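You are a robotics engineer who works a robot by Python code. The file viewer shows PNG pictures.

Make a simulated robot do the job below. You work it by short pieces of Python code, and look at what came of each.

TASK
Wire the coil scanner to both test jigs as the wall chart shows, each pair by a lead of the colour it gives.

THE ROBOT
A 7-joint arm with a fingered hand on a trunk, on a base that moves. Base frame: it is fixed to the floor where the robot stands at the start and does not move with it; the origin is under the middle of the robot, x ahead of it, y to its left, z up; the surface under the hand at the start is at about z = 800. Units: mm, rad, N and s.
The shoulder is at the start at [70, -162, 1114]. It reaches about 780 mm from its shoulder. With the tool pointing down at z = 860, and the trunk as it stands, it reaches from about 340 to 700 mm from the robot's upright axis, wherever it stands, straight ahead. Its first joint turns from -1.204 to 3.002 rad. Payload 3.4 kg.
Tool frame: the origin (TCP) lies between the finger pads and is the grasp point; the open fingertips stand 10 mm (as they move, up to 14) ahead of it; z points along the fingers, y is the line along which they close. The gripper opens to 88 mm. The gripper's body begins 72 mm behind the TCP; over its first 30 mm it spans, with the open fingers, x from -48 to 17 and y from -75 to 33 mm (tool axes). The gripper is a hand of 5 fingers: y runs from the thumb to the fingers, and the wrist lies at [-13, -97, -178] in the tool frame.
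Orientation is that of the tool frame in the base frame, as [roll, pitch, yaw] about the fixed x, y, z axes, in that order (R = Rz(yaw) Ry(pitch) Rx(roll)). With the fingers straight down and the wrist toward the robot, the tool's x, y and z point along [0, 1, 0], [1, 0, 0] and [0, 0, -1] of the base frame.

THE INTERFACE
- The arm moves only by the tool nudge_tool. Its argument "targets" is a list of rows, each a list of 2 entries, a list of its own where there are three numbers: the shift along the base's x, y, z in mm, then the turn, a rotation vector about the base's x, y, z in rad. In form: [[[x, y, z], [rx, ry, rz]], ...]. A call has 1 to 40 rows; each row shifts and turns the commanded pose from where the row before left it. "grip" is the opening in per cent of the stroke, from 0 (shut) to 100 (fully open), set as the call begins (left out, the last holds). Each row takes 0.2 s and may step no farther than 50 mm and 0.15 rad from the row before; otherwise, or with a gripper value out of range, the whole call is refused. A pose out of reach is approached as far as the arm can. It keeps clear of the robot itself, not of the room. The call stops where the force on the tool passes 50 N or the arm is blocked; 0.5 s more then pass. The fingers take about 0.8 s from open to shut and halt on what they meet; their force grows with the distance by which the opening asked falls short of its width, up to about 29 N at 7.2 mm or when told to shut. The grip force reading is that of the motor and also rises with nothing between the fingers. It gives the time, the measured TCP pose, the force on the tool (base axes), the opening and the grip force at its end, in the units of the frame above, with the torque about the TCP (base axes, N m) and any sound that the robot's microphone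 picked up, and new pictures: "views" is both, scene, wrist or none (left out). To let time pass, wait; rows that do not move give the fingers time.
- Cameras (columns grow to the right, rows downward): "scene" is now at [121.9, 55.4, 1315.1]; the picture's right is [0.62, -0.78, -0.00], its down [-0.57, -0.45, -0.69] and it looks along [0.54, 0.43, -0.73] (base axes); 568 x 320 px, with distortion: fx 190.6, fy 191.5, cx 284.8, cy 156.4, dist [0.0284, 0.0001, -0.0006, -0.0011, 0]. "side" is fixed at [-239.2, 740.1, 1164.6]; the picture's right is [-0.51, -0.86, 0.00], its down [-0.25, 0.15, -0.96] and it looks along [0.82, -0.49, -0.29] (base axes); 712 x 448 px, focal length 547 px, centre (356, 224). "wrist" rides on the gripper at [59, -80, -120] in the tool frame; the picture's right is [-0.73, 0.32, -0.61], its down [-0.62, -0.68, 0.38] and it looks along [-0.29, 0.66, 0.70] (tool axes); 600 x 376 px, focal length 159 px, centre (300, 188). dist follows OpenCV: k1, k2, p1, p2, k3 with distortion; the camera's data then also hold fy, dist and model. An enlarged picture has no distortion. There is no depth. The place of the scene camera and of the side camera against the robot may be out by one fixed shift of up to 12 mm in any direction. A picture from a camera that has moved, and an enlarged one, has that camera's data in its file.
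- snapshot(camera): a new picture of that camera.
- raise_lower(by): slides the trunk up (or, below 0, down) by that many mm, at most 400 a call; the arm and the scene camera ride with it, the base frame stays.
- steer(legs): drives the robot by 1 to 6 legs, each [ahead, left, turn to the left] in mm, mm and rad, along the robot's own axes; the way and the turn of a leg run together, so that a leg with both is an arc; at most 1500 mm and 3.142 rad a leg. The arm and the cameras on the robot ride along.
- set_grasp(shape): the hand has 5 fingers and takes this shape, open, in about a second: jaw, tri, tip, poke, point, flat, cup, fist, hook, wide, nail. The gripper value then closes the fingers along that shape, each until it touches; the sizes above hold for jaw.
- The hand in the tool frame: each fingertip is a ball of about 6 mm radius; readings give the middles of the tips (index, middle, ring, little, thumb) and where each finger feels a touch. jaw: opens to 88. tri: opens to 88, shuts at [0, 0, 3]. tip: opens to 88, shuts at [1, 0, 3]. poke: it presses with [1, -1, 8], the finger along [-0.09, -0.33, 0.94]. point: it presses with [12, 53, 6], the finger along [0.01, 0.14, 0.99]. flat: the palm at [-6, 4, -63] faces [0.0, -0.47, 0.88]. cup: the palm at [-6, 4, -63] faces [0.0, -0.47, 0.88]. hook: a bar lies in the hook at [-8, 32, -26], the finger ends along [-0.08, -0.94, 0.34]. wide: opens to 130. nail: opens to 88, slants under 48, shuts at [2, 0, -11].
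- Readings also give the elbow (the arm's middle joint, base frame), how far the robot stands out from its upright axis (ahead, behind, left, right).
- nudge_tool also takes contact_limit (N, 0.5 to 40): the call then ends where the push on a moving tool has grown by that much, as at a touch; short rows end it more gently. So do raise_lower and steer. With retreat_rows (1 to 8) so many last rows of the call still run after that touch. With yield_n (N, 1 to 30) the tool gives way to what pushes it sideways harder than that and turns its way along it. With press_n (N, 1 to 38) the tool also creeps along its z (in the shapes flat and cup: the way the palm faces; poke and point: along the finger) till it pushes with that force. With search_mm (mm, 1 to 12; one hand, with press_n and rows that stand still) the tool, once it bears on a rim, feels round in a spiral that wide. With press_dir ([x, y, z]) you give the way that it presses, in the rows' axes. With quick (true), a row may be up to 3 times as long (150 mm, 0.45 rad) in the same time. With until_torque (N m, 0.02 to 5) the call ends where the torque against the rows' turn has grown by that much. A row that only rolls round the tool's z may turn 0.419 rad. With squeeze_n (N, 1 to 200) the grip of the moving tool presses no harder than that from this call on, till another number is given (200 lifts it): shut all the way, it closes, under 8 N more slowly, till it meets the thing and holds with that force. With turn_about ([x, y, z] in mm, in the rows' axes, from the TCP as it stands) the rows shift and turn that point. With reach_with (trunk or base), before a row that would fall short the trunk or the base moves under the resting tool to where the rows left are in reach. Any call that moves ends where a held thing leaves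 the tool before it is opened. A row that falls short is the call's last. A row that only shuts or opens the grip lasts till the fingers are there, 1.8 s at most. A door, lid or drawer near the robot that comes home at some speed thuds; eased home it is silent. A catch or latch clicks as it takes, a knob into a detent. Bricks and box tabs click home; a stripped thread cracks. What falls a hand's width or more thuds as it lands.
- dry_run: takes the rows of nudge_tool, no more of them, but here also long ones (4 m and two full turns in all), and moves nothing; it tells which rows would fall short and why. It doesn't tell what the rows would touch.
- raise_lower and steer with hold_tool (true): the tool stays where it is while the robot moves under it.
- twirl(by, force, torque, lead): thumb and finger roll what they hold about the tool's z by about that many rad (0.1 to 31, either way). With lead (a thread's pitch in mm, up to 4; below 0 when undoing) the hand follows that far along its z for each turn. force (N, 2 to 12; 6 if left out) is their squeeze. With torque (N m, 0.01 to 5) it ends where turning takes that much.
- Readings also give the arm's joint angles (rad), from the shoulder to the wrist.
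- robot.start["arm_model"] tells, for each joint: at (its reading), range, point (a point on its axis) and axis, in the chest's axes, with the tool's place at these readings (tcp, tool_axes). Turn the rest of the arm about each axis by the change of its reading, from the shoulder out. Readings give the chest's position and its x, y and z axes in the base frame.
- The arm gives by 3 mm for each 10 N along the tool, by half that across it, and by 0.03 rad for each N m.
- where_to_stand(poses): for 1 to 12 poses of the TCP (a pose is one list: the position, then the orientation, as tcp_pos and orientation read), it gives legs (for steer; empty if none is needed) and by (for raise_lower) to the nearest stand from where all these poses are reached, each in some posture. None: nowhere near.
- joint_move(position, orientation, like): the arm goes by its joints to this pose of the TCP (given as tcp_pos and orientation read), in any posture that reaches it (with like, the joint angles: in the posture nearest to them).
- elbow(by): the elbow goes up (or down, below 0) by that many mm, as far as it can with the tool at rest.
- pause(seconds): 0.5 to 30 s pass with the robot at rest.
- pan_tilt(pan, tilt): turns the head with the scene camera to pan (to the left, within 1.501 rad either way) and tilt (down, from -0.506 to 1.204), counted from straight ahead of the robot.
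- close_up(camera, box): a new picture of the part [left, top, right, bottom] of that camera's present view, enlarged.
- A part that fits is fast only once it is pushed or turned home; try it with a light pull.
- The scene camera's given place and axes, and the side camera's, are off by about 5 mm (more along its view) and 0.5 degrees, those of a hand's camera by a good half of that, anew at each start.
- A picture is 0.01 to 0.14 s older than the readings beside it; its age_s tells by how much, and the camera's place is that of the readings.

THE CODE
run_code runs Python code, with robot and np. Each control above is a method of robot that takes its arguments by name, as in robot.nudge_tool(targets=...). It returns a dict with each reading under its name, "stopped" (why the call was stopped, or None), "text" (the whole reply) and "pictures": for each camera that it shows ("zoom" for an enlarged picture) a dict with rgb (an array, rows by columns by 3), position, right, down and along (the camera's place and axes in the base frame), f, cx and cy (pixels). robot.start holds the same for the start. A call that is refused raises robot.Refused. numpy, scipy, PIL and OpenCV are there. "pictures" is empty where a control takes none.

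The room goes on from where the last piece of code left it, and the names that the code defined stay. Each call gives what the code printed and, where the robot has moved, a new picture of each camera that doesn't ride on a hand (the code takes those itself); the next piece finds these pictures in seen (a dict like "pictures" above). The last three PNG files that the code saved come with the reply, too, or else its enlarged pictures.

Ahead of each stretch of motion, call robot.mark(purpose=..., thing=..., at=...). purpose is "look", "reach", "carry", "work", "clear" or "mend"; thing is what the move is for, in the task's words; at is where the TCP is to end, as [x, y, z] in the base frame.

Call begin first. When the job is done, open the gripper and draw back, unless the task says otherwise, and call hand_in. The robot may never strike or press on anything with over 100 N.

Request:
begin()

```text
The code runs in /workdir/runs/start0.
time: 0.0
tcp_pos: [450.8, 72.3, 1148.5]
orientation: [-3.141, -0.003, 1.569]
wrist_force: [0.0, 0.4, 0.2]
ft_torque: [0.0, -0.03, 0.02]
finger_gap: 87.6
gripper_force: 0.0
shape: jaw
fingertips: [[4.7, 48.8, 1.3], [-9.5, 50.5, 3.4], [-22.3, 49.7, 0.0], [-36.6, 48.2, -16.3], [-0.3, -49.7, 0.5]]
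joint angles: [2.356, 0.195, -1.742, 1.71, 1.688, -1.41, 1.496]
elbow: [292.4, -192.0, 1328.7]
trunk travel left (down, up): [-600.0, 340.0]
robot x, y, heading: [0.8, 1.4, 0.001]
stands out: [515.0, 261.0, 261.0, 261.0]
chest position: [1.4, -0.3, 1112.6]
chest axes: [[1.0, 0.0, -0.0007], [0.0, 1.0, 0.0007], [0.0007, -0.0007, 1.0]]
head pan, tilt: [0.67, 0.813]
at 0 s; pictures: scene, side
```

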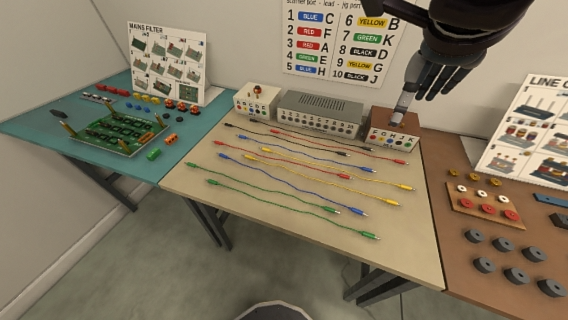

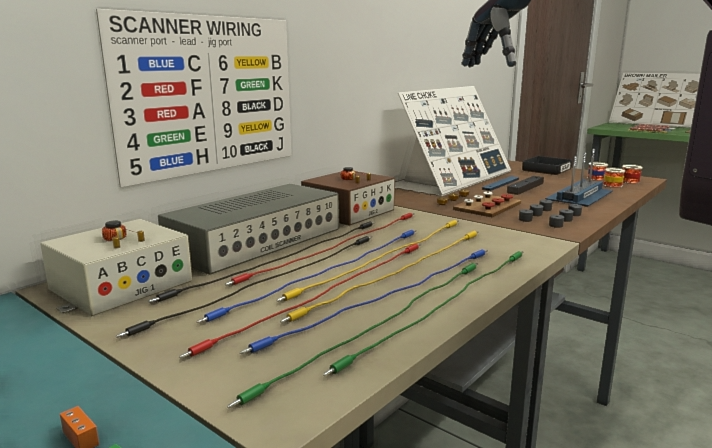

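```python
import numpy as np, json
print(robot.start.keys())
print(robot.start['text'])
print(robot.start['arm_model'])
for k,v in robot.start['pictures'].items():
    print(k,{a:b for a,b in v.items() if a!='rgb'})
r=robot.close_up(camera='side',box=[80,0,330,200])
print(r['text'])
r=robot.close_up(camera='side',box=[30,150,420,350])
r=robot.close_up(camera='scene',box=[170,60,450,260])
print({a:b for a,b in r['pictures']['zoom'].items() if a!='rgb'}, r['pictures']['zoom']['rgb'].shape)
```

```text
dict_keys(['stopped', 'text', 'time', 'tcp_pos', 'orientation', 'wrist_force', 'ft_torque', 'finger_gap', 'gripper_force', 'shape', 'fingertips', 'joint angles', 'elbow', 'trunk travel left (down, up)', 'robot x, y, heading', 'stands out', 'chest position', 'chest axes', 'head pan, tilt', 'pictures', 'arm_model'])
time: 0.0
tcp_pos: [450.8, 72.3, 1148.5]
orientation: [-3.141, -0.003, 1.569]
wrist_force: [0.0, 0.4, 0.2]
ft_torque: [0.0, -0.03, 0.02]
finger_gap: 87.6
gripper_force: 0.0
shape: jaw
fingertips: [[4.7, 48.8, 1.3], [-9.5, 50.5, 3.4], [-22.3, 49.7, 0.0], [-36.6, 48.2, -16.3], [-0.3, -49.7, 0.5]]
joint angles: [2.356, 0.195, -1.742, 1.71, 1.688, -1.41, 1.496]
elbow: [292.4, -192.0, 1328.7]
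trunk travel left (down, up): [-600.0, 340.0]
robot x, y, heading: [0.8, 1.4, 0.001]
stands out: [515.0, 261.0, 261.0, 261.0]
chest position: [1.4, -0.3, 1112.6]
chest axes: [[1.0, 0.0, -0.0007], [0.0, 1.0, 0.0007], [0.0007, -0.0007, 1.0]]
head pan, tilt: [0.67, 0.813]
{'at': [2.35619, 0.19565, -1.74166, 1.7113, 1.68704, -1.41005, 1.49662], 'range': [[-1.15192, 2.96706], [-0.40143, 2.56563], [-2.56563, 2.56563], [0.03491, 2.51327], [-2.86234, 2.86234], [-1.41372, 1.41372], [-3.00197, 3.00197]], 'point': [[69.2, -94.3, 0.1], [69.2, -160.8, 0.2], [133.5, -178.8, 64.5], [290.7, -193.2, 215.1], [324.3, -112.6, 227.8], [352.0, 62.1, 213.2], [385.2, 62.2, 169.3]], 'axis': [[0.0, -1.0, 0.0007], [0.7076, -0.0005, -0.7066], [0.6931, -0.194, 0.6943], [-0.674, 0.1673, 0.7196], [0.1562, 0.9843, -0.0825], [0.7954, -0.0758, 0.6014], [0.6031, 0.0001, -0.7977]], 'slides': [False, False, False, False, False, False, False], 'tcp': [449.2, 74.8, 35.5], 'tool_axes': [[0.0013, 1.0, 0.0011], [1.0, -0.0013, 0.0016], [0.0016, 0.0011, -1.0]]}
scene {'position': array([ 121.9,   55.4, 1315.1]), 'right': array([ 0.6217, -0.7833, -0.001 ]), 'down': array([-0.5698, -0.4514, -0.6867]), 'along': array([ 0.5374,  0.4275, -0.7269]), 'f': 190.6, 'cx': 284.8, 'cy': 156.4, 'fy': 191.5, 'dist': array([ 0.0284,  0.0001, -0.0006, -0.0011,  0.    ]), 'model': 'radial', 'age_s': 0.025}
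wrist {'position': array([ 372. ,  132.3, 1268.1]), 'right': array([ 0.3223, -0.7268,  0.6064]), 'down': array([-0.6819, -0.6226, -0.3838]), 'along': array([ 0.6566, -0.2899, -0.6964]), 'f': 159.2, 'cx': 300.0, 'cy': 188.0, 'age_s': 0.018}
side {'position': array([-239.2,  740.1, 1164.6]), 'right': array([-0.5149, -0.8572,  0.    ]), 'down': array([-0.2502,  0.1503, -0.9564]), 'along': array([ 0.8199, -0.4925, -0.2919]), 'f': 546.9, 'cx': 356.0, 'cy': 224.0, 'age_s': 0.11}
2.24 times; it has an f, cx and cy of its own
{'position': array([ 121.9,   55.4, 1315.1]), 'right': array([ 0.6217, -0.7833, -0.001 ]), 'down': array([-0.5698, -0.4514, -0.6867]), 'along': array([ 0.5374,  0.4275, -0.7269]), 'f': 308.1, 'cx': 244.5, 'cy': 153.6, 'age_s': 0.025} (319, 568, 3)
at 0 s; pictures: 002_zoom.png, 003_zoom.png, 004_zoom.png
```

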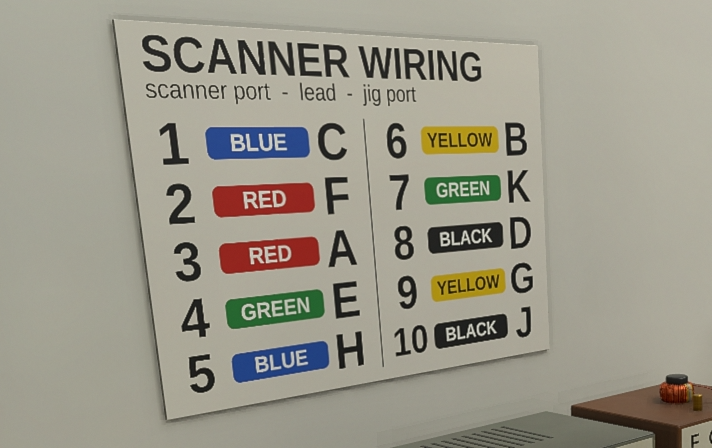

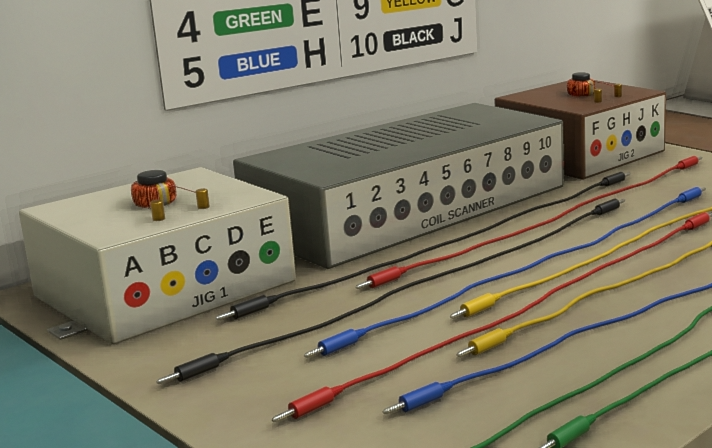

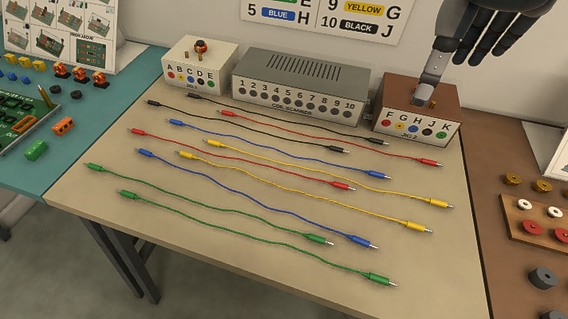

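```python
from PIL import Image, ImageDraw
import cv2, os
def zoom(cam,box):
    return robot.close_up(camera=cam,box=list(box))['pictures']['zoom']
def ray(p,u,v):
    if 'dist' in p and p.get('dist') is not None:
        K=np.array([[p['f'],0,p['cx']],[0,p.get('fy',p['f']),p['cy']],[0,0,1]])
        x,y=cv2.undistortPoints(np.array([[[u,v]]],float),K,np.array(p['dist'],float))[0,0]
    else:
        x=(u-p['cx'])/p['f']; y=(v-p['cy'])/p.get('fy',p['f'])
    d=np.array(p['along'])+x*np.array(p['right'])+y*np.array(p['down'])
    return np.array(p['position'],float), d/np.linalg.norm(d)
def onz(p,u,v,z):
    o,d=ray(p,u,v); return o+d*(z-o[2])/d[2]
def proj(p,X):
    X=np.asarray(X,float)-p['position']
    x=X@p['right']/(X@p['along']); y=X@p['down']/(X@p['along'])
    if p.get('dist') is not None:
        k1,k2,p1,p2,k3=p['dist']; r2=x*x+y*y; g=1+k1*r2+k2*r2*r2+k3*r2**3
        x,y=x*g+2*p1*x*y+p2*(r2+2*x*x), y*g+p1*(r2+2*y*y)+2*p2*x*y
    return np.array([p['cx']+p['f']*x,p['cy']+p.get('fy',p['f'])*y]).T
def tri(obs):
    A=np.zeros((3,3));b=np.zeros(3);rs=[]
    for p,u,v in obs:
        o,d=ray(p,u,v);M=np.eye(3)-np.outer(d,d);A+=M;b+=M@o;rs.append((o,M))
    X=np.linalg.solve(A,b)
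    return X,[round(float(np.linalg.norm(M@(X-o))),1) for o,M in rs]
def save(p,name,s=1):
    im=Image.fromarray(p['rgb'] if isinstance(p,dict) else p)
    if s!=1: im=im.resize((int(im.width*s),int(im.height*s)),Image.BICUBIC)
    im.save(name)
np.set_printoptions(precision=2,suppress=True,linewidth=150)
Z={}
Z['s1']=zoom('scene',[222,78,317,132]); 
Z['s2']=zoom('scene',[272,88,367,142]);
Z['s3']=zoom('scene',[345,105,440,159]);
for k in Z: save(Z[k],k+'.png',2)
```

```text
at 0 s; pictures: s1.png, s2.png, s3.png
```

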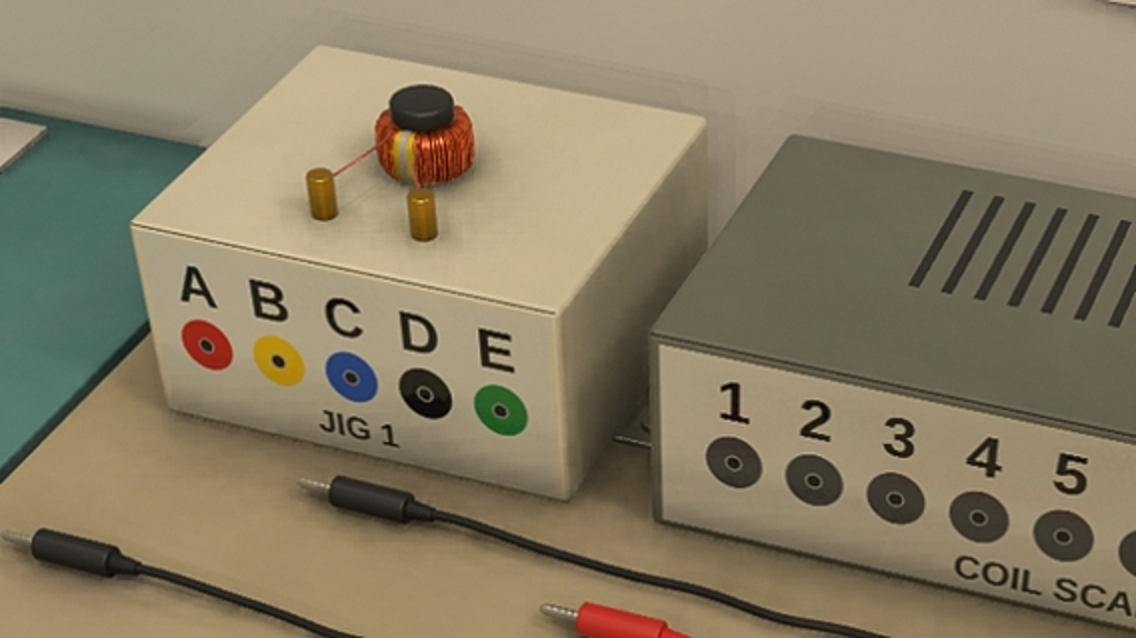

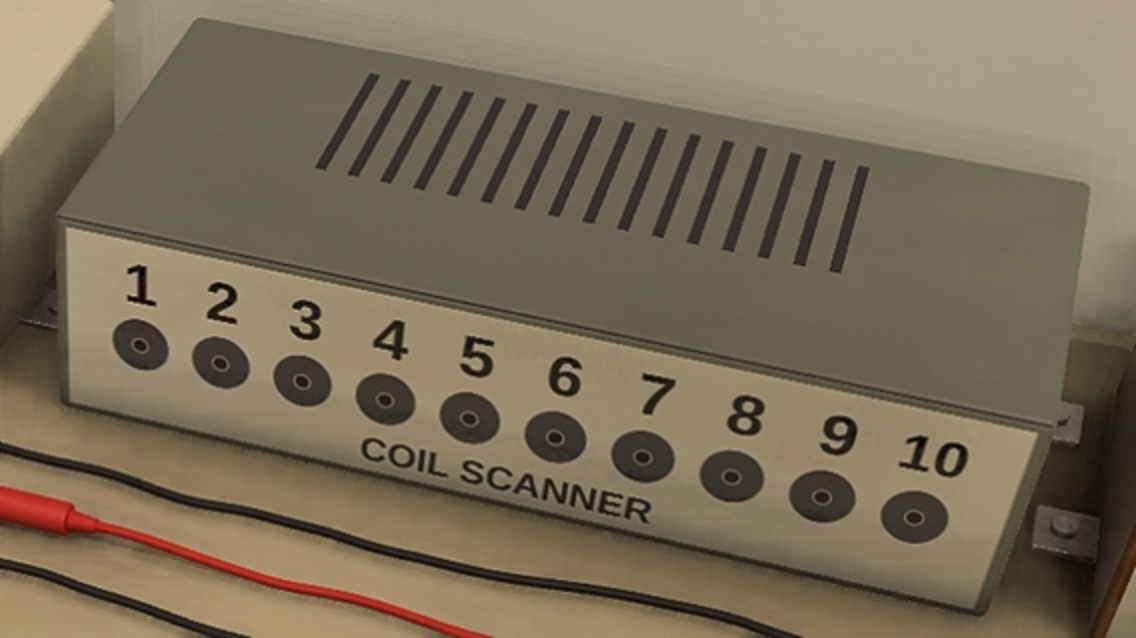

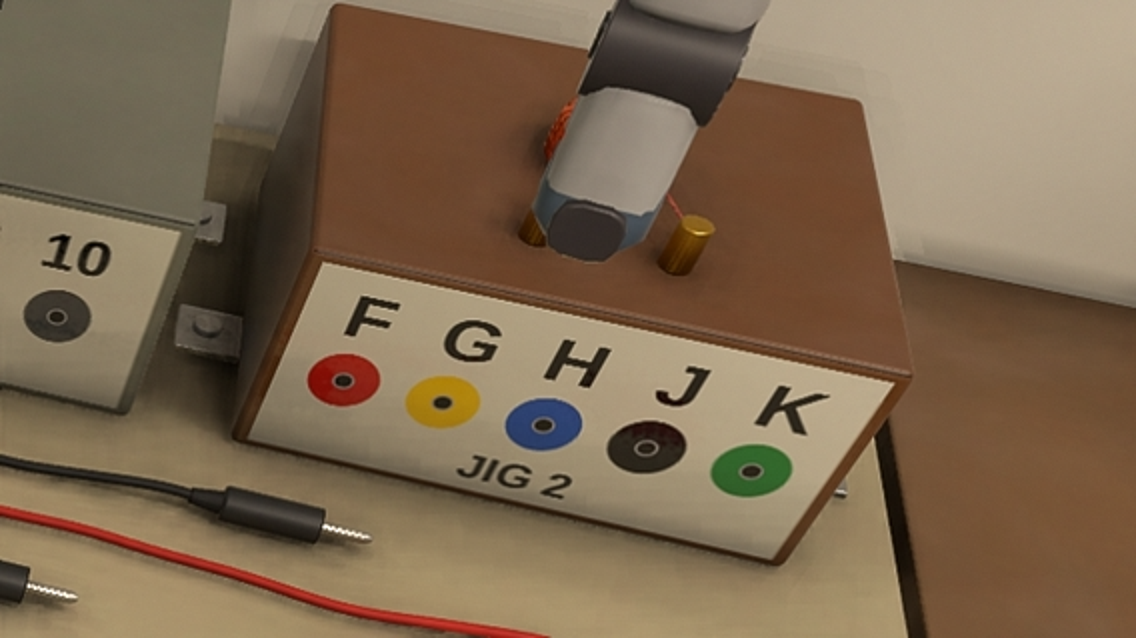

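```python
Z['d1']=zoom('side',[80,235,199,310]); 
Z['d2']=zoom('side',[205,190,348,280]);
Z['d3']=zoom('side',[310,165,429,240]);
for k in ['d1','d2','d3']: save(Z[k],k+'.png',1.5)
```

```text
at 0 s; pictures: d1.png, d2.png, d3.png
```

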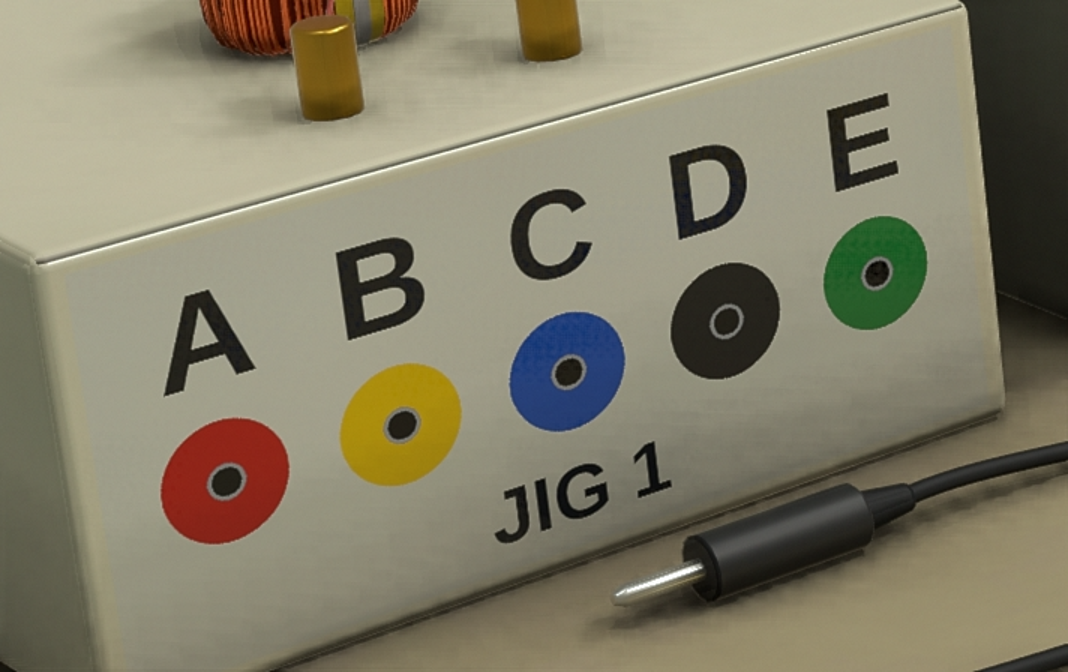

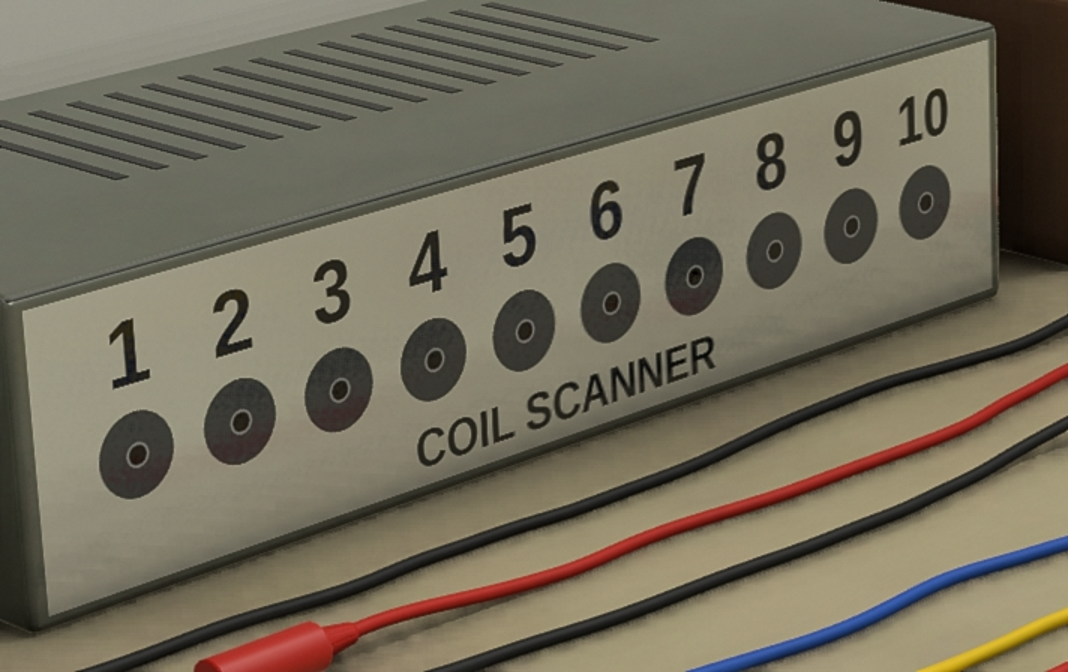

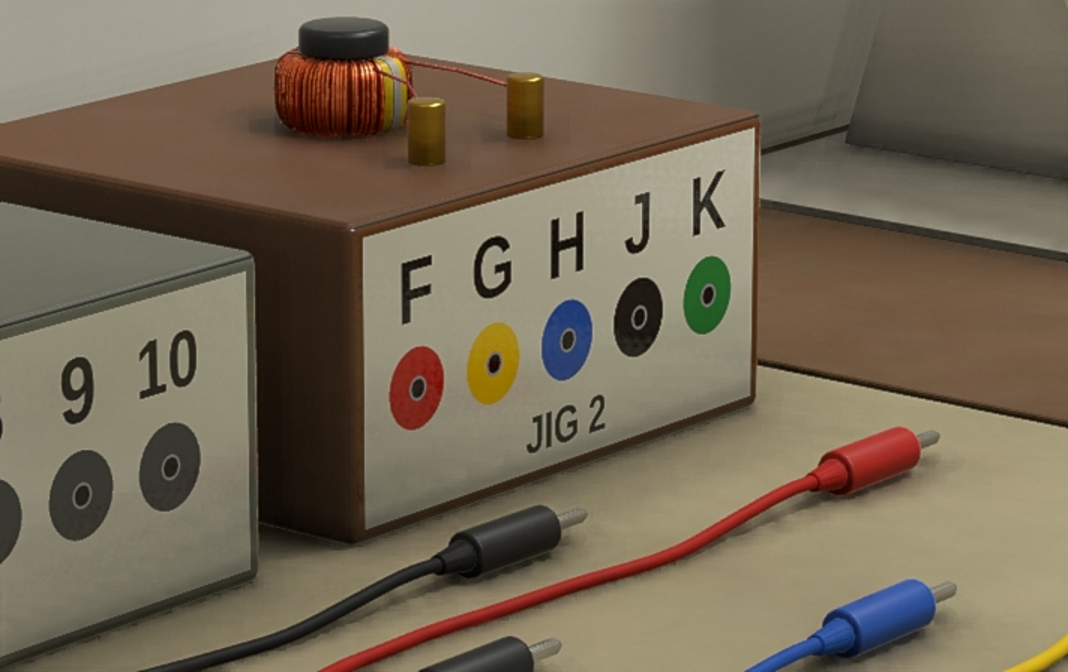

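```python
sc={'A':('s1',206.5,345),'B':('s1',278.5,361),'C':('s1',351,377.5),'D':('s1',425.5,394),'E':('s1',500.5,411),
'1':('s2',140,345),'2':('s2',220,363),'3':('s2',302,381.5),'4':('s2',385,400),'5':('s2',469.5,418.5),'6':('s2',555,438),'7':('s2',642.5,457),'8':('s2',731.5,477),'9':('s2',822,497),'10':('s2',914,517.5),
'F':('s3',343,381),'G':('s3',442,403),'H':('s3',543,425.5),'J':('s3',646.5,448.5),'K':('s3',751,471.5)}
sd={'A':('d1',226,481.5),'B':('d1',402,425.5),'C':('d1',568.5,372),'D':('d1',726.5,321.5),'E':('d1',877,273),
'1':('d2',137.5,455),'2':('d2',241,422),'3':('d2',339.5,390),'4':('d2',434.5,360),'5':('d2',525,330.5),'6':('d2',611.5,303),'7':('d2',695,276),'8':('d2',775,251),'9':('d2',852,226),'10':('d2',925.5,202.5),
'F':('d3',418,388),'G':('d3',494,364),'H':('d3',568,340.5),'J':('d3',639,317.5),'K':('d3',708,295.5)}
S0={}
for k in sc:
    a=sc[k];b=sd[k]
    X,e=tri([(Z[a[0]],a[1]/2,a[2]/2),(Z[b[0]],b[1]/1.5,b[2]/1.5)])
    S0[k]=X;print(k,X,e)
for a,b in [('A','E'),('1','10'),('F','K')]:
    d=S0[b]-S0[a];print(a,b,np.linalg.norm(d),np.degrees(np.arctan2(d[1],d[0])))
Z['l1']=zoom('scene',[180,110,322,190]); 
Z['l2']=zoom('scene',[295,135,437,245]);
Z['l3']=zoom('scene',[175,145,317,225]);
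for k in ['l1','l2','l3']: save(Z[k],k+'.png',2)
```

```text
A [576.77 675.96 844.16] [1.6, 1.6]
B [586.49 647.55 843.97] [1.4, 1.4]
C [595.92 619.18 843.89] [1.0, 1.0]
D [605.73 590.78 843.68] [0.8, 0.8]
E [615.16 562.36 843.65] [0.5, 0.5]
1 [643.84 477.44 843.38] [0.2, 0.2]
2 [653.28 449.09 843.3 ] [0.4, 0.4]
3 [662.99 420.69 843.16] [0.8, 0.8]
4 [672.46 392.29 843.07] [1.0, 1.0]
5 [682.   363.95 843.13] [1.2, 1.2]
6 [691.41 335.71 842.99] [1.5, 1.5]
7 [700.88 307.37 843.08] [1.7, 1.7]
8 [710.41 279.06 842.89] [1.9, 1.9]
9 [719.75 250.76 842.99] [2.2, 2.2]
10 [729.24 222.58 842.91] [2.4, 2.4]
F [756.92 137.94 842.95] [3.2, 3.2]
G [766.37 109.83 842.85] [3.5, 3.5]
H [775.58  81.68 842.9 ] [3.7, 3.7]
J [785.05  53.46 842.89] [3.9, 3.9]
K [794.08  25.51 843.06] [4.1, 4.1]
A E 119.91360361541969 -71.32846644126867
1 10 268.7900693861886 -71.47376891344146
F K 118.40606229828704 -71.70865763984031
at 0 s; pictures: l1.png, l2.png, l3.png
```

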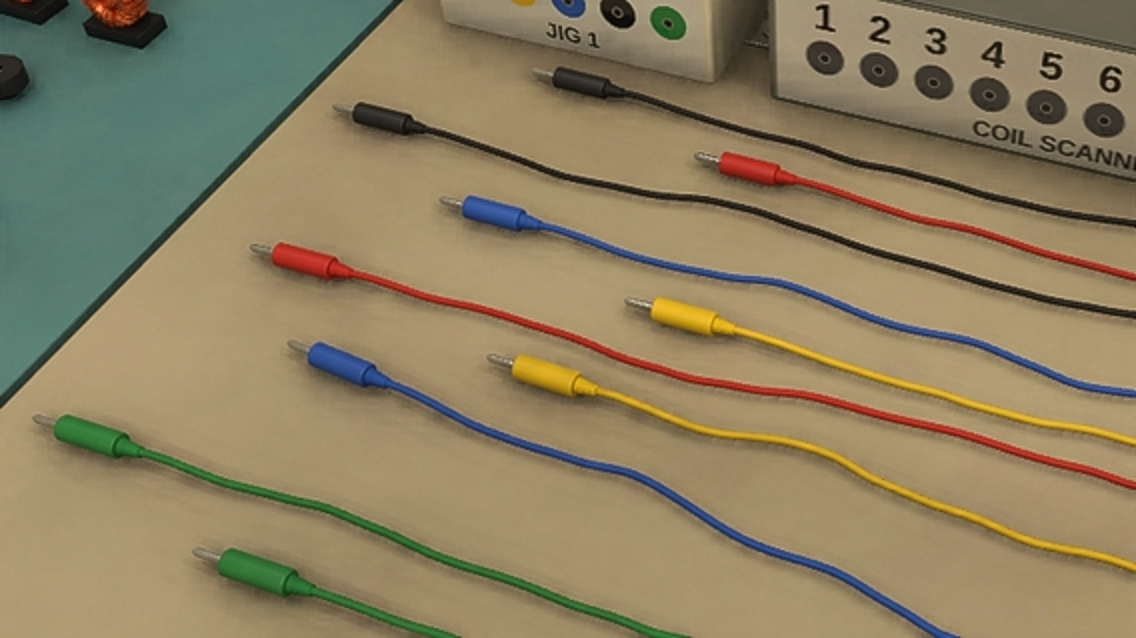

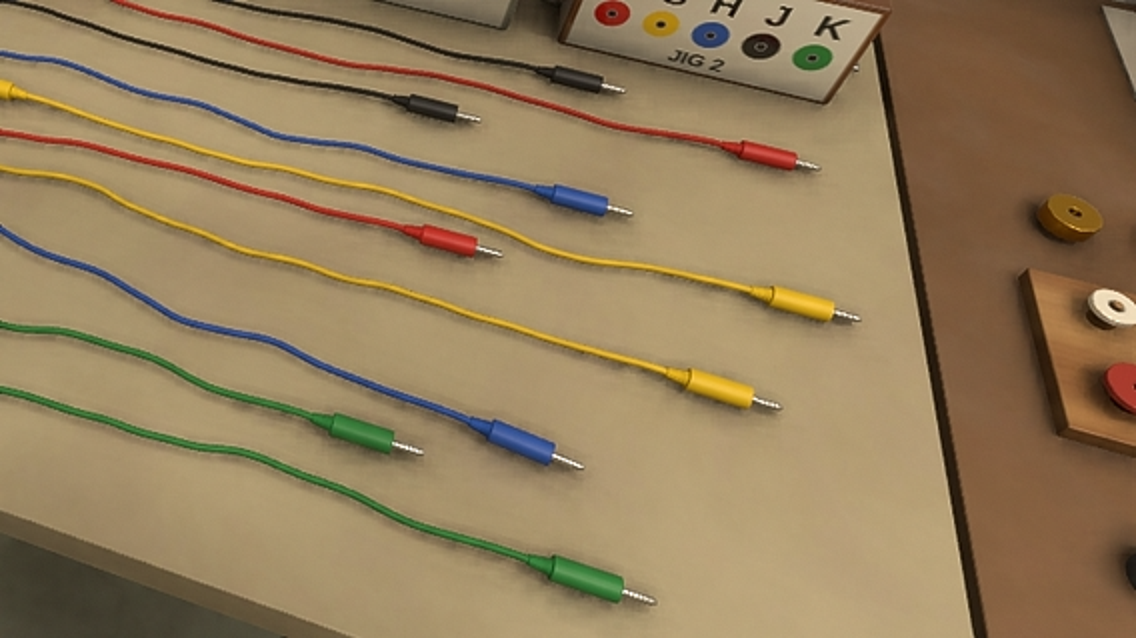

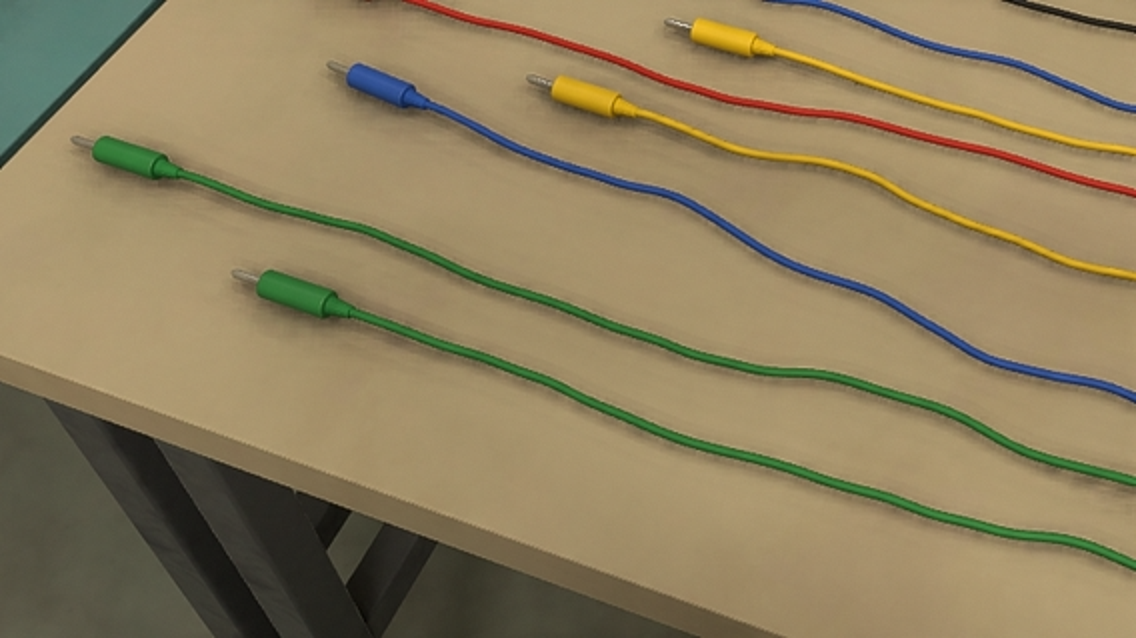

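```python
Z['m1']=zoom('side',[105,260,359,420]); 
Z['m2']=zoom('side',[340,195,540,321]);
Z['w0']=robot.snapshot(camera='wrist')['pictures']['wrist']
for k in ['m1','m2','w0']: save(Z[k],k+'.png',2)
```

```text
at 0 s; pictures: m1.png, m2.png, w0.png
```

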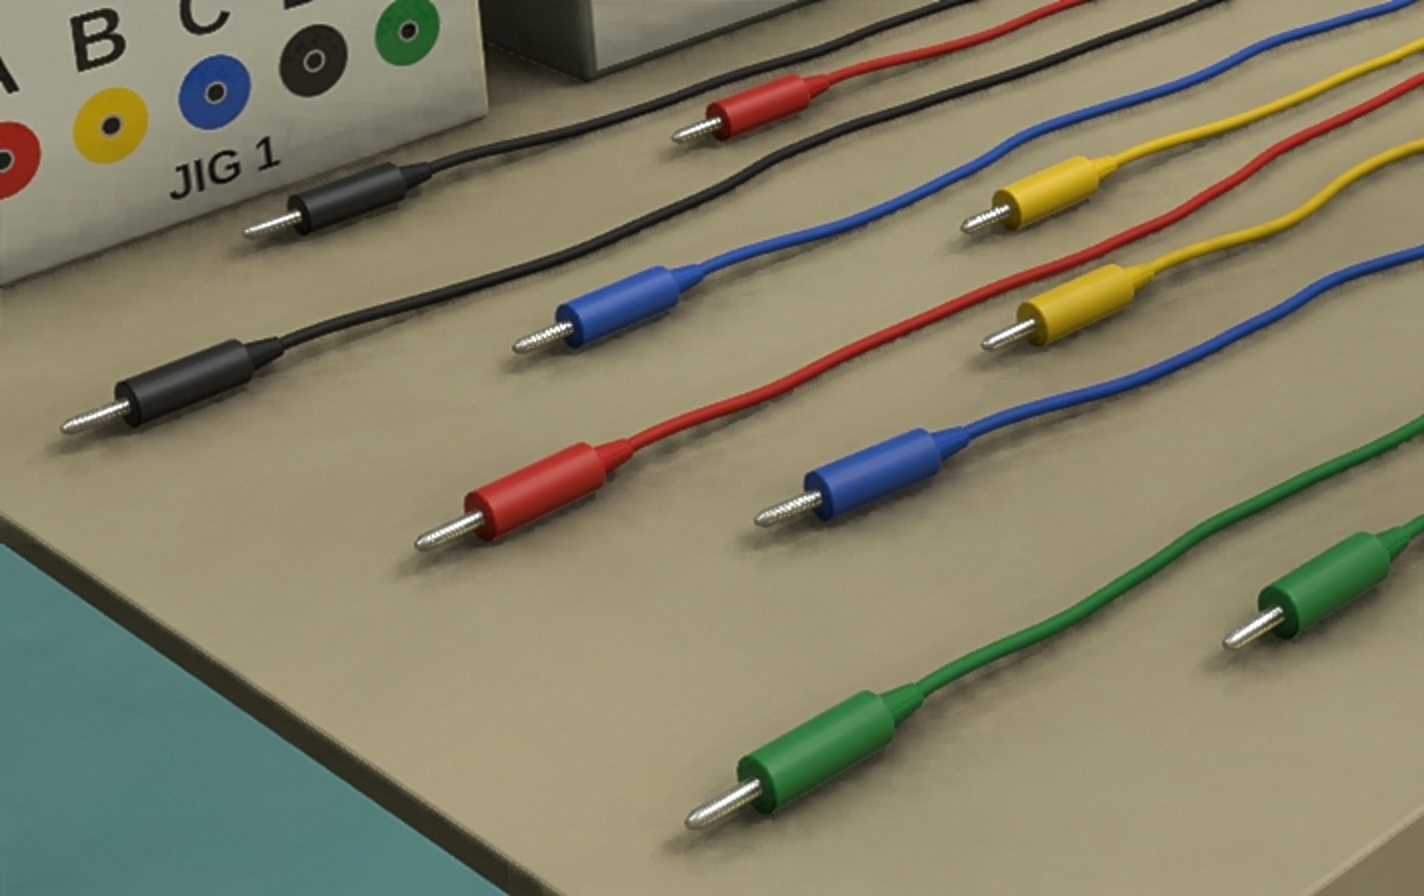

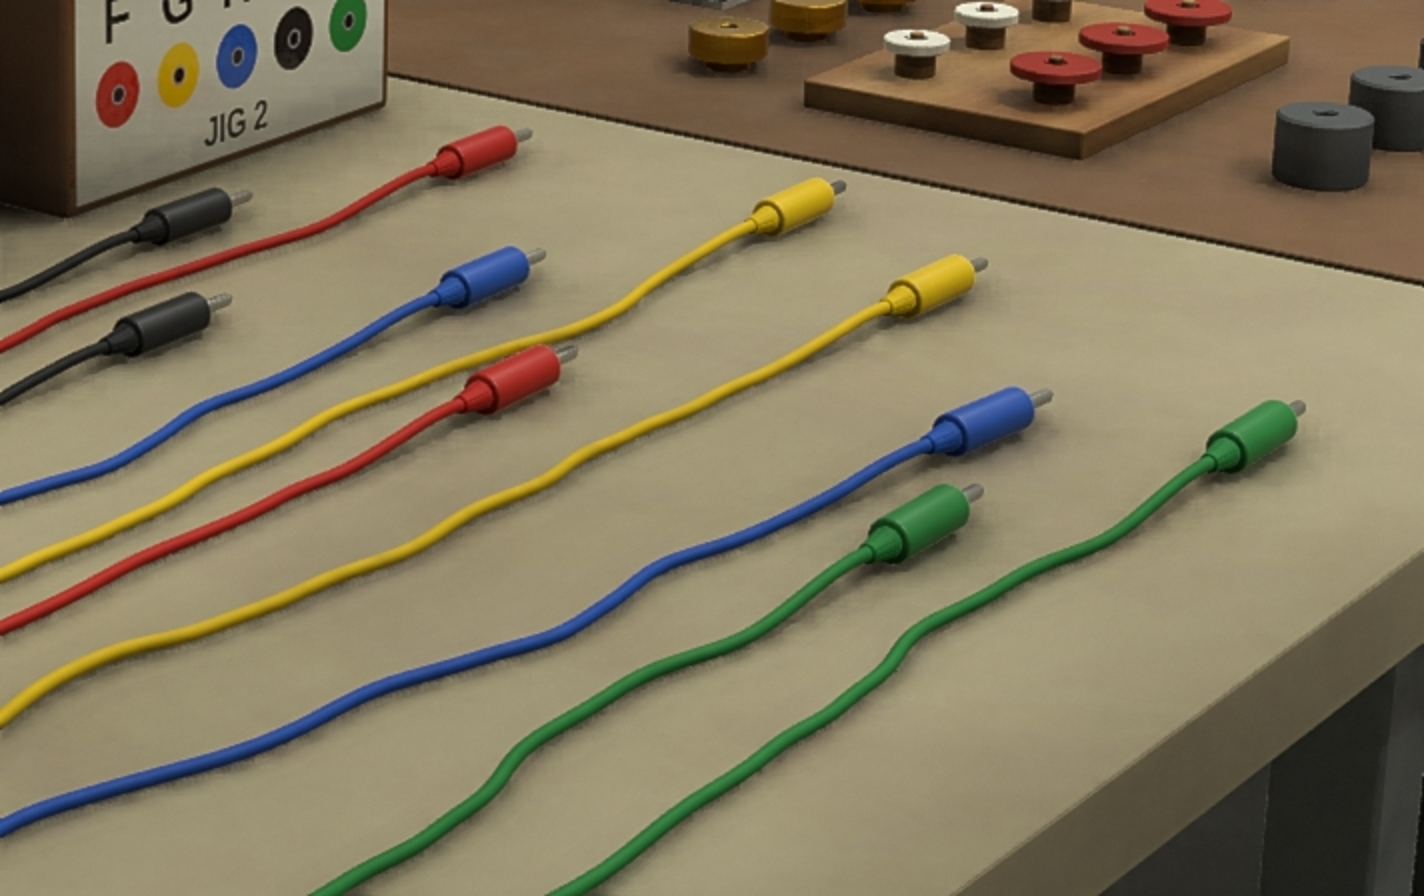

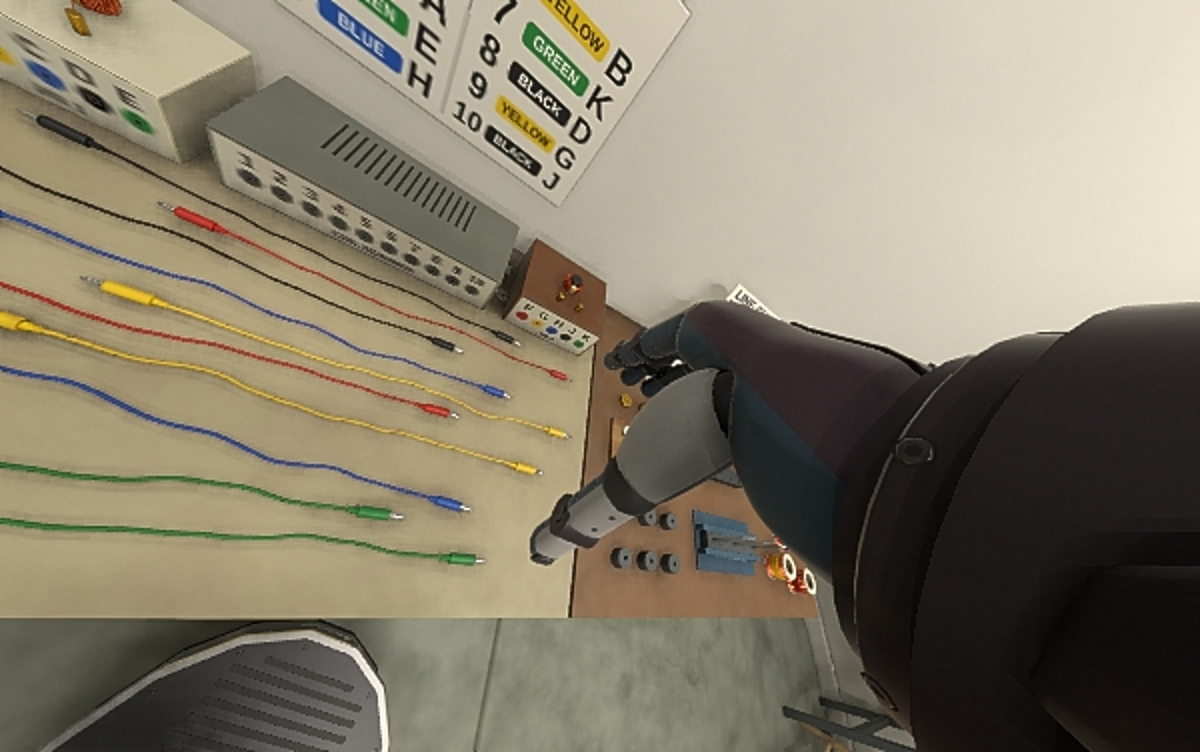

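```python
PL={
'k1':[((534,73),(626,94),(245,234),(430,168)),((625,91),(538,70),(251,195),(135,235))],
'r1':[((695,156),(797,179),(672,138),(829,79)),((821,168),(724,146),(533,133),(432,169))],
'k2':[((333,107),(427,129),(61,429),(282,345)),((481,119),(393,99),(232,298),(104,346))],
'b1':[((440,200),(541,224),(513,348),(702,269)),((633,213),(536,189),(546,254),(434,298))],
'y1':[((625,300),(735,330),(961,228),(1116,162)),((860,320),(752,291),(846,185),(752,225))],
'r2':[((250,247),(352,273),(415,546),(631,446)),((503,254),(404,229),(578,349),(459,404))],
'y2':[((487,357),(598,390),(981,346),(1153,269)),((782,407),(668,373),(988,262),(885,306))],
'b2':[((289,344),(390,384),(755,521),(968,432)),((584,468),(471,423),(1052,394),(927,444))],
'g1':[((33,419),(141,451),(685,825),(920,691)),((424,453),(311,417),(983,489),(867,550))],
'g2':[((193,551),(311,590),(1224,645),(1410,531)),((657,602),(530,561),(1305,405),(1208,463))]}
th=np.radians(18.55)
U=np.array([np.cos(th),np.sin(th),0]);V=np.array([-np.sin(th),np.cos(th),0]);W=np.array([0,0,1.])
O=(S0['5']+S0['6'])/2;O[2]=0
B=np.array([U,V,W]).T
def tob(X): return (np.asarray(X)-O)@B
def frb(x): return O+np.asarray(x,float)@B.T
for k in S0: print(k,tob(S0[k]))
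P0={}
for k,(L,R) in PL.items():
    for side,(a,b),q in (('L',('l1','m1'),L),('R',('l2','m2'),R)):
        tip,e1=tri([(Z[a],q[0][0]/2,q[0][1]/2),(Z[b],q[2][0]/2,q[2][1]/2)])
        tail,e2=tri([(Z[a],q[1][0]/2,q[1][1]/2),(Z[b],q[3][0]/2,q[3][1]/2)])
        P0[k+side]=(tip,tail)
        d=tob(tip)-tob(tail)
        print(k,side,tob(tip),tob(tail),e1[0],e2[0],'len %.1f ang %.1f'%(np.linalg.norm(d),np.degrees(np.arctan2(d[1],d[0]))))
print('robot',tob([0,0,0]))
for u,v in [(160,184),(445,288),(421,135)]:
    print(tob(onz(robot.start['pictures']['scene'],u,v,801)))
```

```text
A [ -0.46 344.16 844.16]
B [ -0.29 314.14 843.97]
C [ -0.38 284.24 843.89]
D [ -0.11 254.2  843.68]
E [ -0.21 224.25 843.65]
1 [ -0.04 134.62 843.38]
2 [ -0.11 104.74 843.3 ]
3 [  0.07  74.73 843.16]
4 [  0.01  44.79 843.07]
5 [  0.03  14.88 843.13]
6 [ -0.03 -14.88 842.99]
7 [ -0.07 -44.76 843.08]
8 [ -0.04 -74.64 842.89]
9 [  -0.18 -104.43  842.99]
10 [  -0.15 -134.17  842.91]
F [  -0.84 -223.22  842.95]
G [  -0.83 -252.87  842.85]
H [  -1.05 -282.49  842.9 ]
J [  -1.05 -312.26  842.89]
K [  -1.38 -341.62  843.06]
k1 L [-28.72 294.93 813.44] [-29.2  238.79 813.8 ] 0.4 0.3 len 56.1 ang 89.5
k1 R [ -38.68 -242.01  813.86] [ -36.95 -188.23  813.31] 2.9 2.9 len 53.8 ang -91.8
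r1 L [-65.14 182.43 814.08] [-65.72 125.53 814.92] 0.2 0.0 len 56.9 ang 89.4
r1 R [ -67.56 -354.14  814.63] [ -66.43 -300.42  813.76] 3.4 4.0 len 53.7 ang -91.2
k2 L [-95.75 380.03 814.91] [-95.   323.21 814.4 ] 1.3 1.4 len 56.8 ang 90.8
k2 R [ -97.33 -158.62  814.65] [ -96.57 -104.08  813.81] 1.9 2.6 len 54.6 ang -90.8
b1 L [-142.55  288.04  814.84] [-142.73  231.17  815.63] 0.5 0.7 len 56.9 ang 89.8
b1 R [-143.49 -249.59  814.99] [-142.45 -195.63  814.29] 2.5 3.0 len 54.0 ang -91.1
y1 L [-175.49  170.25  814.74] [-176.89  113.71  815.38] 0.3 0.3 len 56.6 ang 88.6
y1 R [-178.44 -364.41  816.15] [-176.98 -311.75  815.2 ] 3.7 3.8 len 52.7 ang -91.6
r2 L [-206.17  356.05  815.45] [-205.58  299.23  815.68] 1.2 1.2 len 56.8 ang 90.6
r2 R [-199.93 -182.28  815.97] [-199.51 -127.65  814.71] 2.2 2.5 len 54.6 ang -90.4
y2 L [-230.82  212.99  814.92] [-233.33  155.98  815.92] 0.1 0.2 len 57.1 ang 87.5
y2 R [-249.37 -322.45  816.76] [-246.47 -269.34  815.58] 2.9 3.6 len 53.2 ang -93.1
b2 L [-254.98  301.61  815.17] [-261.31  244.78  815.63] 0.3 0.3 len 57.2 ang 83.6
b2 R [-316.73 -231.92  816.64] [-310.04 -178.34  815.86] 2.6 3.0 len 54.0 ang -97.1
g1 L [-333.15  379.4   815.93] [-333.32  322.66  816.69] 0.9 1.3 len 56.8 ang 89.8
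g1 R [-335.33 -159.13  816.27] [-334.99 -103.67  816.83] 2.0 2.3 len 55.5 ang -90.3
g2 L [-368.66  270.95  815.87] [-370.09  214.18  817.58] 0.2 0.5 len 56.8 ang 88.6
g2 R [-371.75 -265.44  817.52] [-370.78 -211.77  816.24] 2.4 2.9 len 53.7 ang -91.0
robot [-762.32 -113.19    0.  ]
[-424.2   403.49  801.  ]
[-426.94 -402.55  801.  ]
[ 128.42 -416.67  801.  ]
at 0 s; pictures: none, as the robot has not moved
```

```python
Z['a']=zoom('side',[380,230,712,448]); 
Z['b']=zoom('side',[420,0,580,100]);
Z['c']=zoom('scene',[160,170,460,320]);
for k in ['a','b','c']: save(Z[k],k+'.png',1.5)
```

```text
at 0 s; pictures: a.png, b.png, c.png
```

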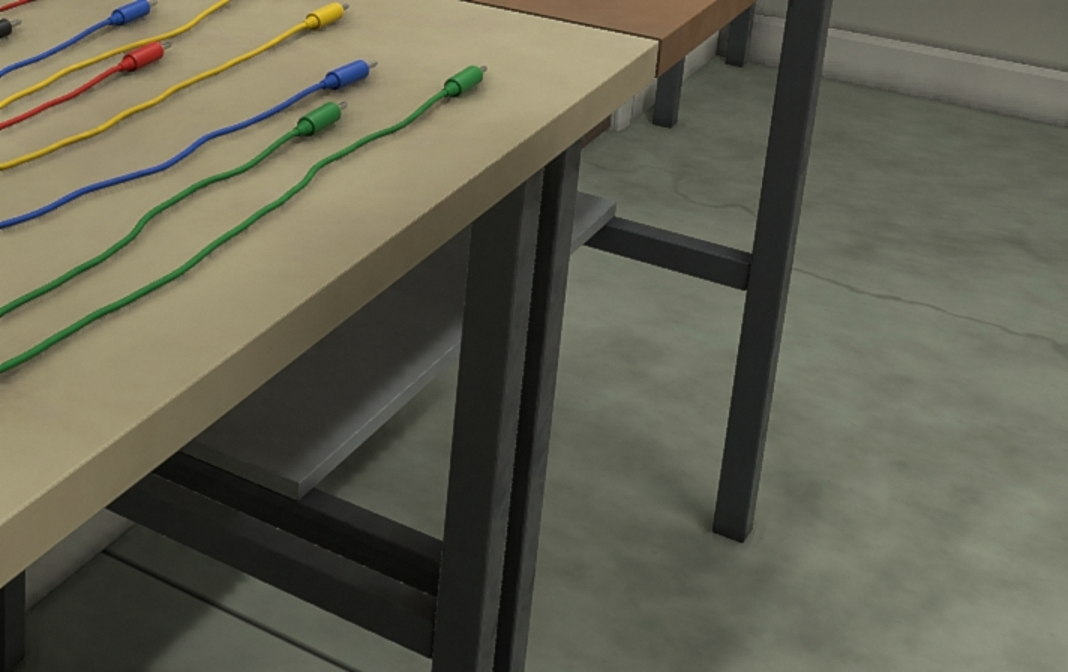

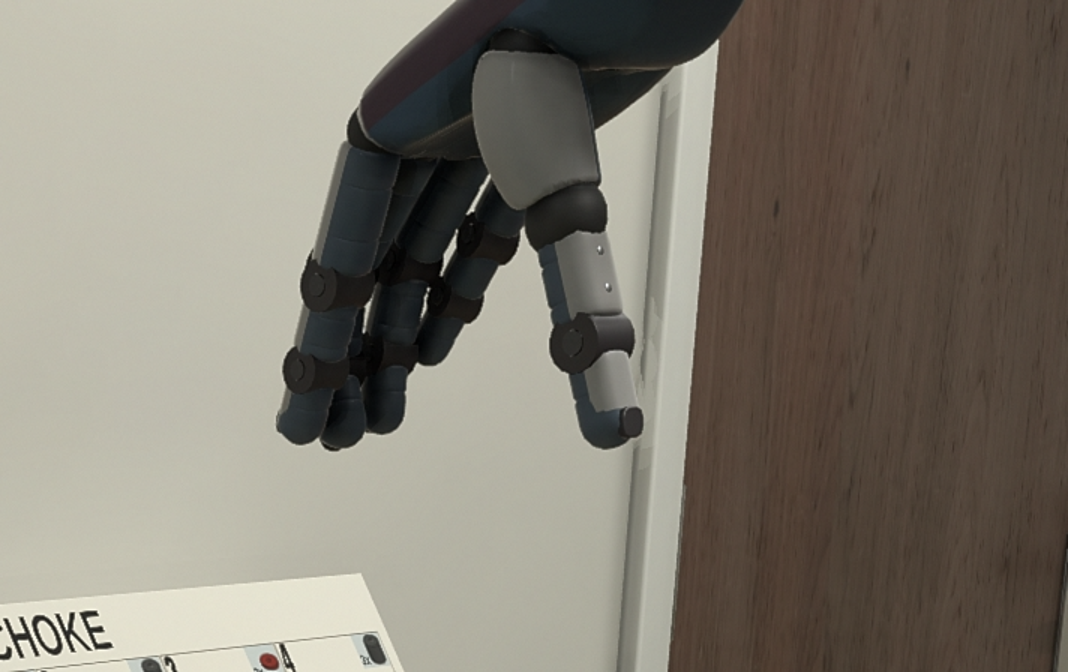

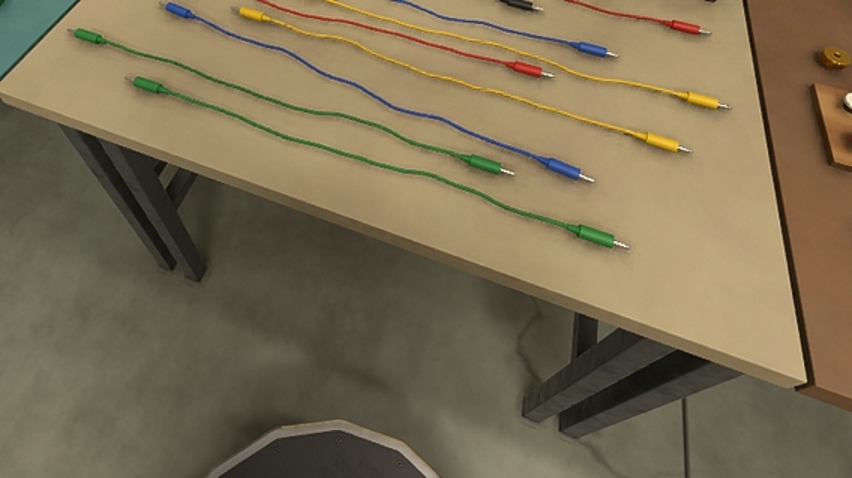

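```python
from scipy.spatial.transform import Rotation as Rot
from scipy.optimize import least_squares
AM=robot.start['arm_model']
q0=np.array(AM['at']);QR=np.array(AM['range']);AP=np.array(AM['point']);AX=np.array(AM['axis']);AX/=np.linalg.norm(AX,axis=1)[:,None]
T0=np.array(AM['tcp']);R0=np.array(AM['tool_axes']).T
R0=Rot.from_matrix(R0).as_matrix()
def rotm(a,t):
    K=np.array([[0,-a[2],a[1]],[a[2],0,-a[0]],[-a[1],a[0],0]]);return np.eye(3)+np.sin(t)*K+(1-np.cos(t))*K@K
def fk(q,full=False):
    R=np.eye(3);t=np.zeros(3);pts=[];axs=[]
    for i in range(7):
        pts.append(R@AP[i]+t);axs.append(R@AX[i])
        Ri=rotm(AX[i],q[i]-q0[i]);t=t+R@(AP[i]-Ri@AP[i]);R=R@Ri
    if full: return R@T0+t,R@R0,np.array(pts),np.array(axs)
    return R@T0+t,R@R0
def ik(p,R,q,it=60,mar=0.05):
    q=np.array(q,float)
    for _ in range(it):
        pp,RR,pts,axs=fk(q,True)
        e=np.r_[(p-pp)/300,Rot.from_matrix(R@RR.T).as_rotvec()]
        if np.linalg.norm(e)<1e-3: return q,True
        J=np.vstack([np.cross(axs,pp-pts).T/300,axs.T])
        w=np.ones(7)
        for __ in range(3):
            Jw=J*w
            dq=w*(Jw.T@np.linalg.solve(Jw@Jw.T+0.002*np.eye(6),e))
            bad=((q<=QR[:,0]+mar+1e-6)&(dq<0))|((q>=QR[:,1]-mar-1e-6)&(dq>0))
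            if not bad.any():break
            w[bad]=0
        n=np.abs(dq).max()
        if n>0.4:dq*=0.4/n
        q=np.clip(q+dq,QR[:,0]+mar,QR[:,1]-mar)
    return q,False
def toolR(hd,s=1,al=0,roll=0):
    # hd: heading of plug tip in bench frame (deg), returns base-frame rotation
    p=U*np.cos(np.radians(hd))+V*np.sin(np.radians(hd));a=np.radians(al)
    z=-W*np.cos(a)+p*np.sin(a);x=s*(p*np.cos(a)+W*np.sin(a));y=np.cross(z,x)
    return rotm(p,np.radians(roll))@np.array([x,y,z]).T
def rpy(R): return Rot.from_matrix(R).as_euler('xyz')
for q in [np.zeros(7),q0]:
    pp,RR,pts,axs=fk(q,True);print(pts,pp,axs,sep='\n')
for i in range(3):
    for k,hd,s,al in [('k1R',-90,1,0),('y1R',-90,1,0),('g1R',-90,1,0)][i:i+1]:
        X=(P0[k][0]+P0[k][1])/2
        print(robot.where_to_stand(poses=[list(X)+list(rpy(toolR(hd,s,al)))])['text'])
```

```text
[[  69.2   -94.3     0.1 ]
 [  69.24 -160.8     0.11]
 [  69.23 -160.89  -92.59]
 [  97.91 -161.06 -308.87]
 [  69.53 -161.11 -392.42]
 [  69.7  -161.25 -569.91]
 [  69.83 -161.29 -624.95]]
[  40.28 -148.86 -770.31]
[[ 0. -1.  0.]
 [-1. -0. -0.]
 [ 0. -0. -1.]
 [-0. -1.  0.]
 [ 0. -0. -1.]
 [-0. -1.  0.]
 [ 0. -0. -1.]]
[[  69.2  -94.3    0.1]
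 [  69.2 -160.8    0.2]
 [ 133.5 -178.8   64.5]
 [ 290.7 -193.2  215.1]
 [ 324.3 -112.6  227.8]
 [ 352.    62.1  213.2]
 [ 385.2   62.2  169.3]]
[449.2  74.8  35.5]
[[ 0.   -1.    0.  ]
 [ 0.71 -0.   -0.71]
 [ 0.69 -0.19  0.69]
 [-0.67  0.17  0.72]
 [ 0.16  0.98 -0.08]
 [ 0.8  -0.08  0.6 ]
 [ 0.6   0.   -0.8 ]]
legs: [[300.0, 150.0, 0.0], [0.0, 0.0, 0.262]]
by: 0.0
legs: [[225.0, 75.0, 0.0]]
by: 0.0
legs: [[75.0, 75.0, 0.0]]
by: 0.0
at 0 s; pictures: scene, side
```

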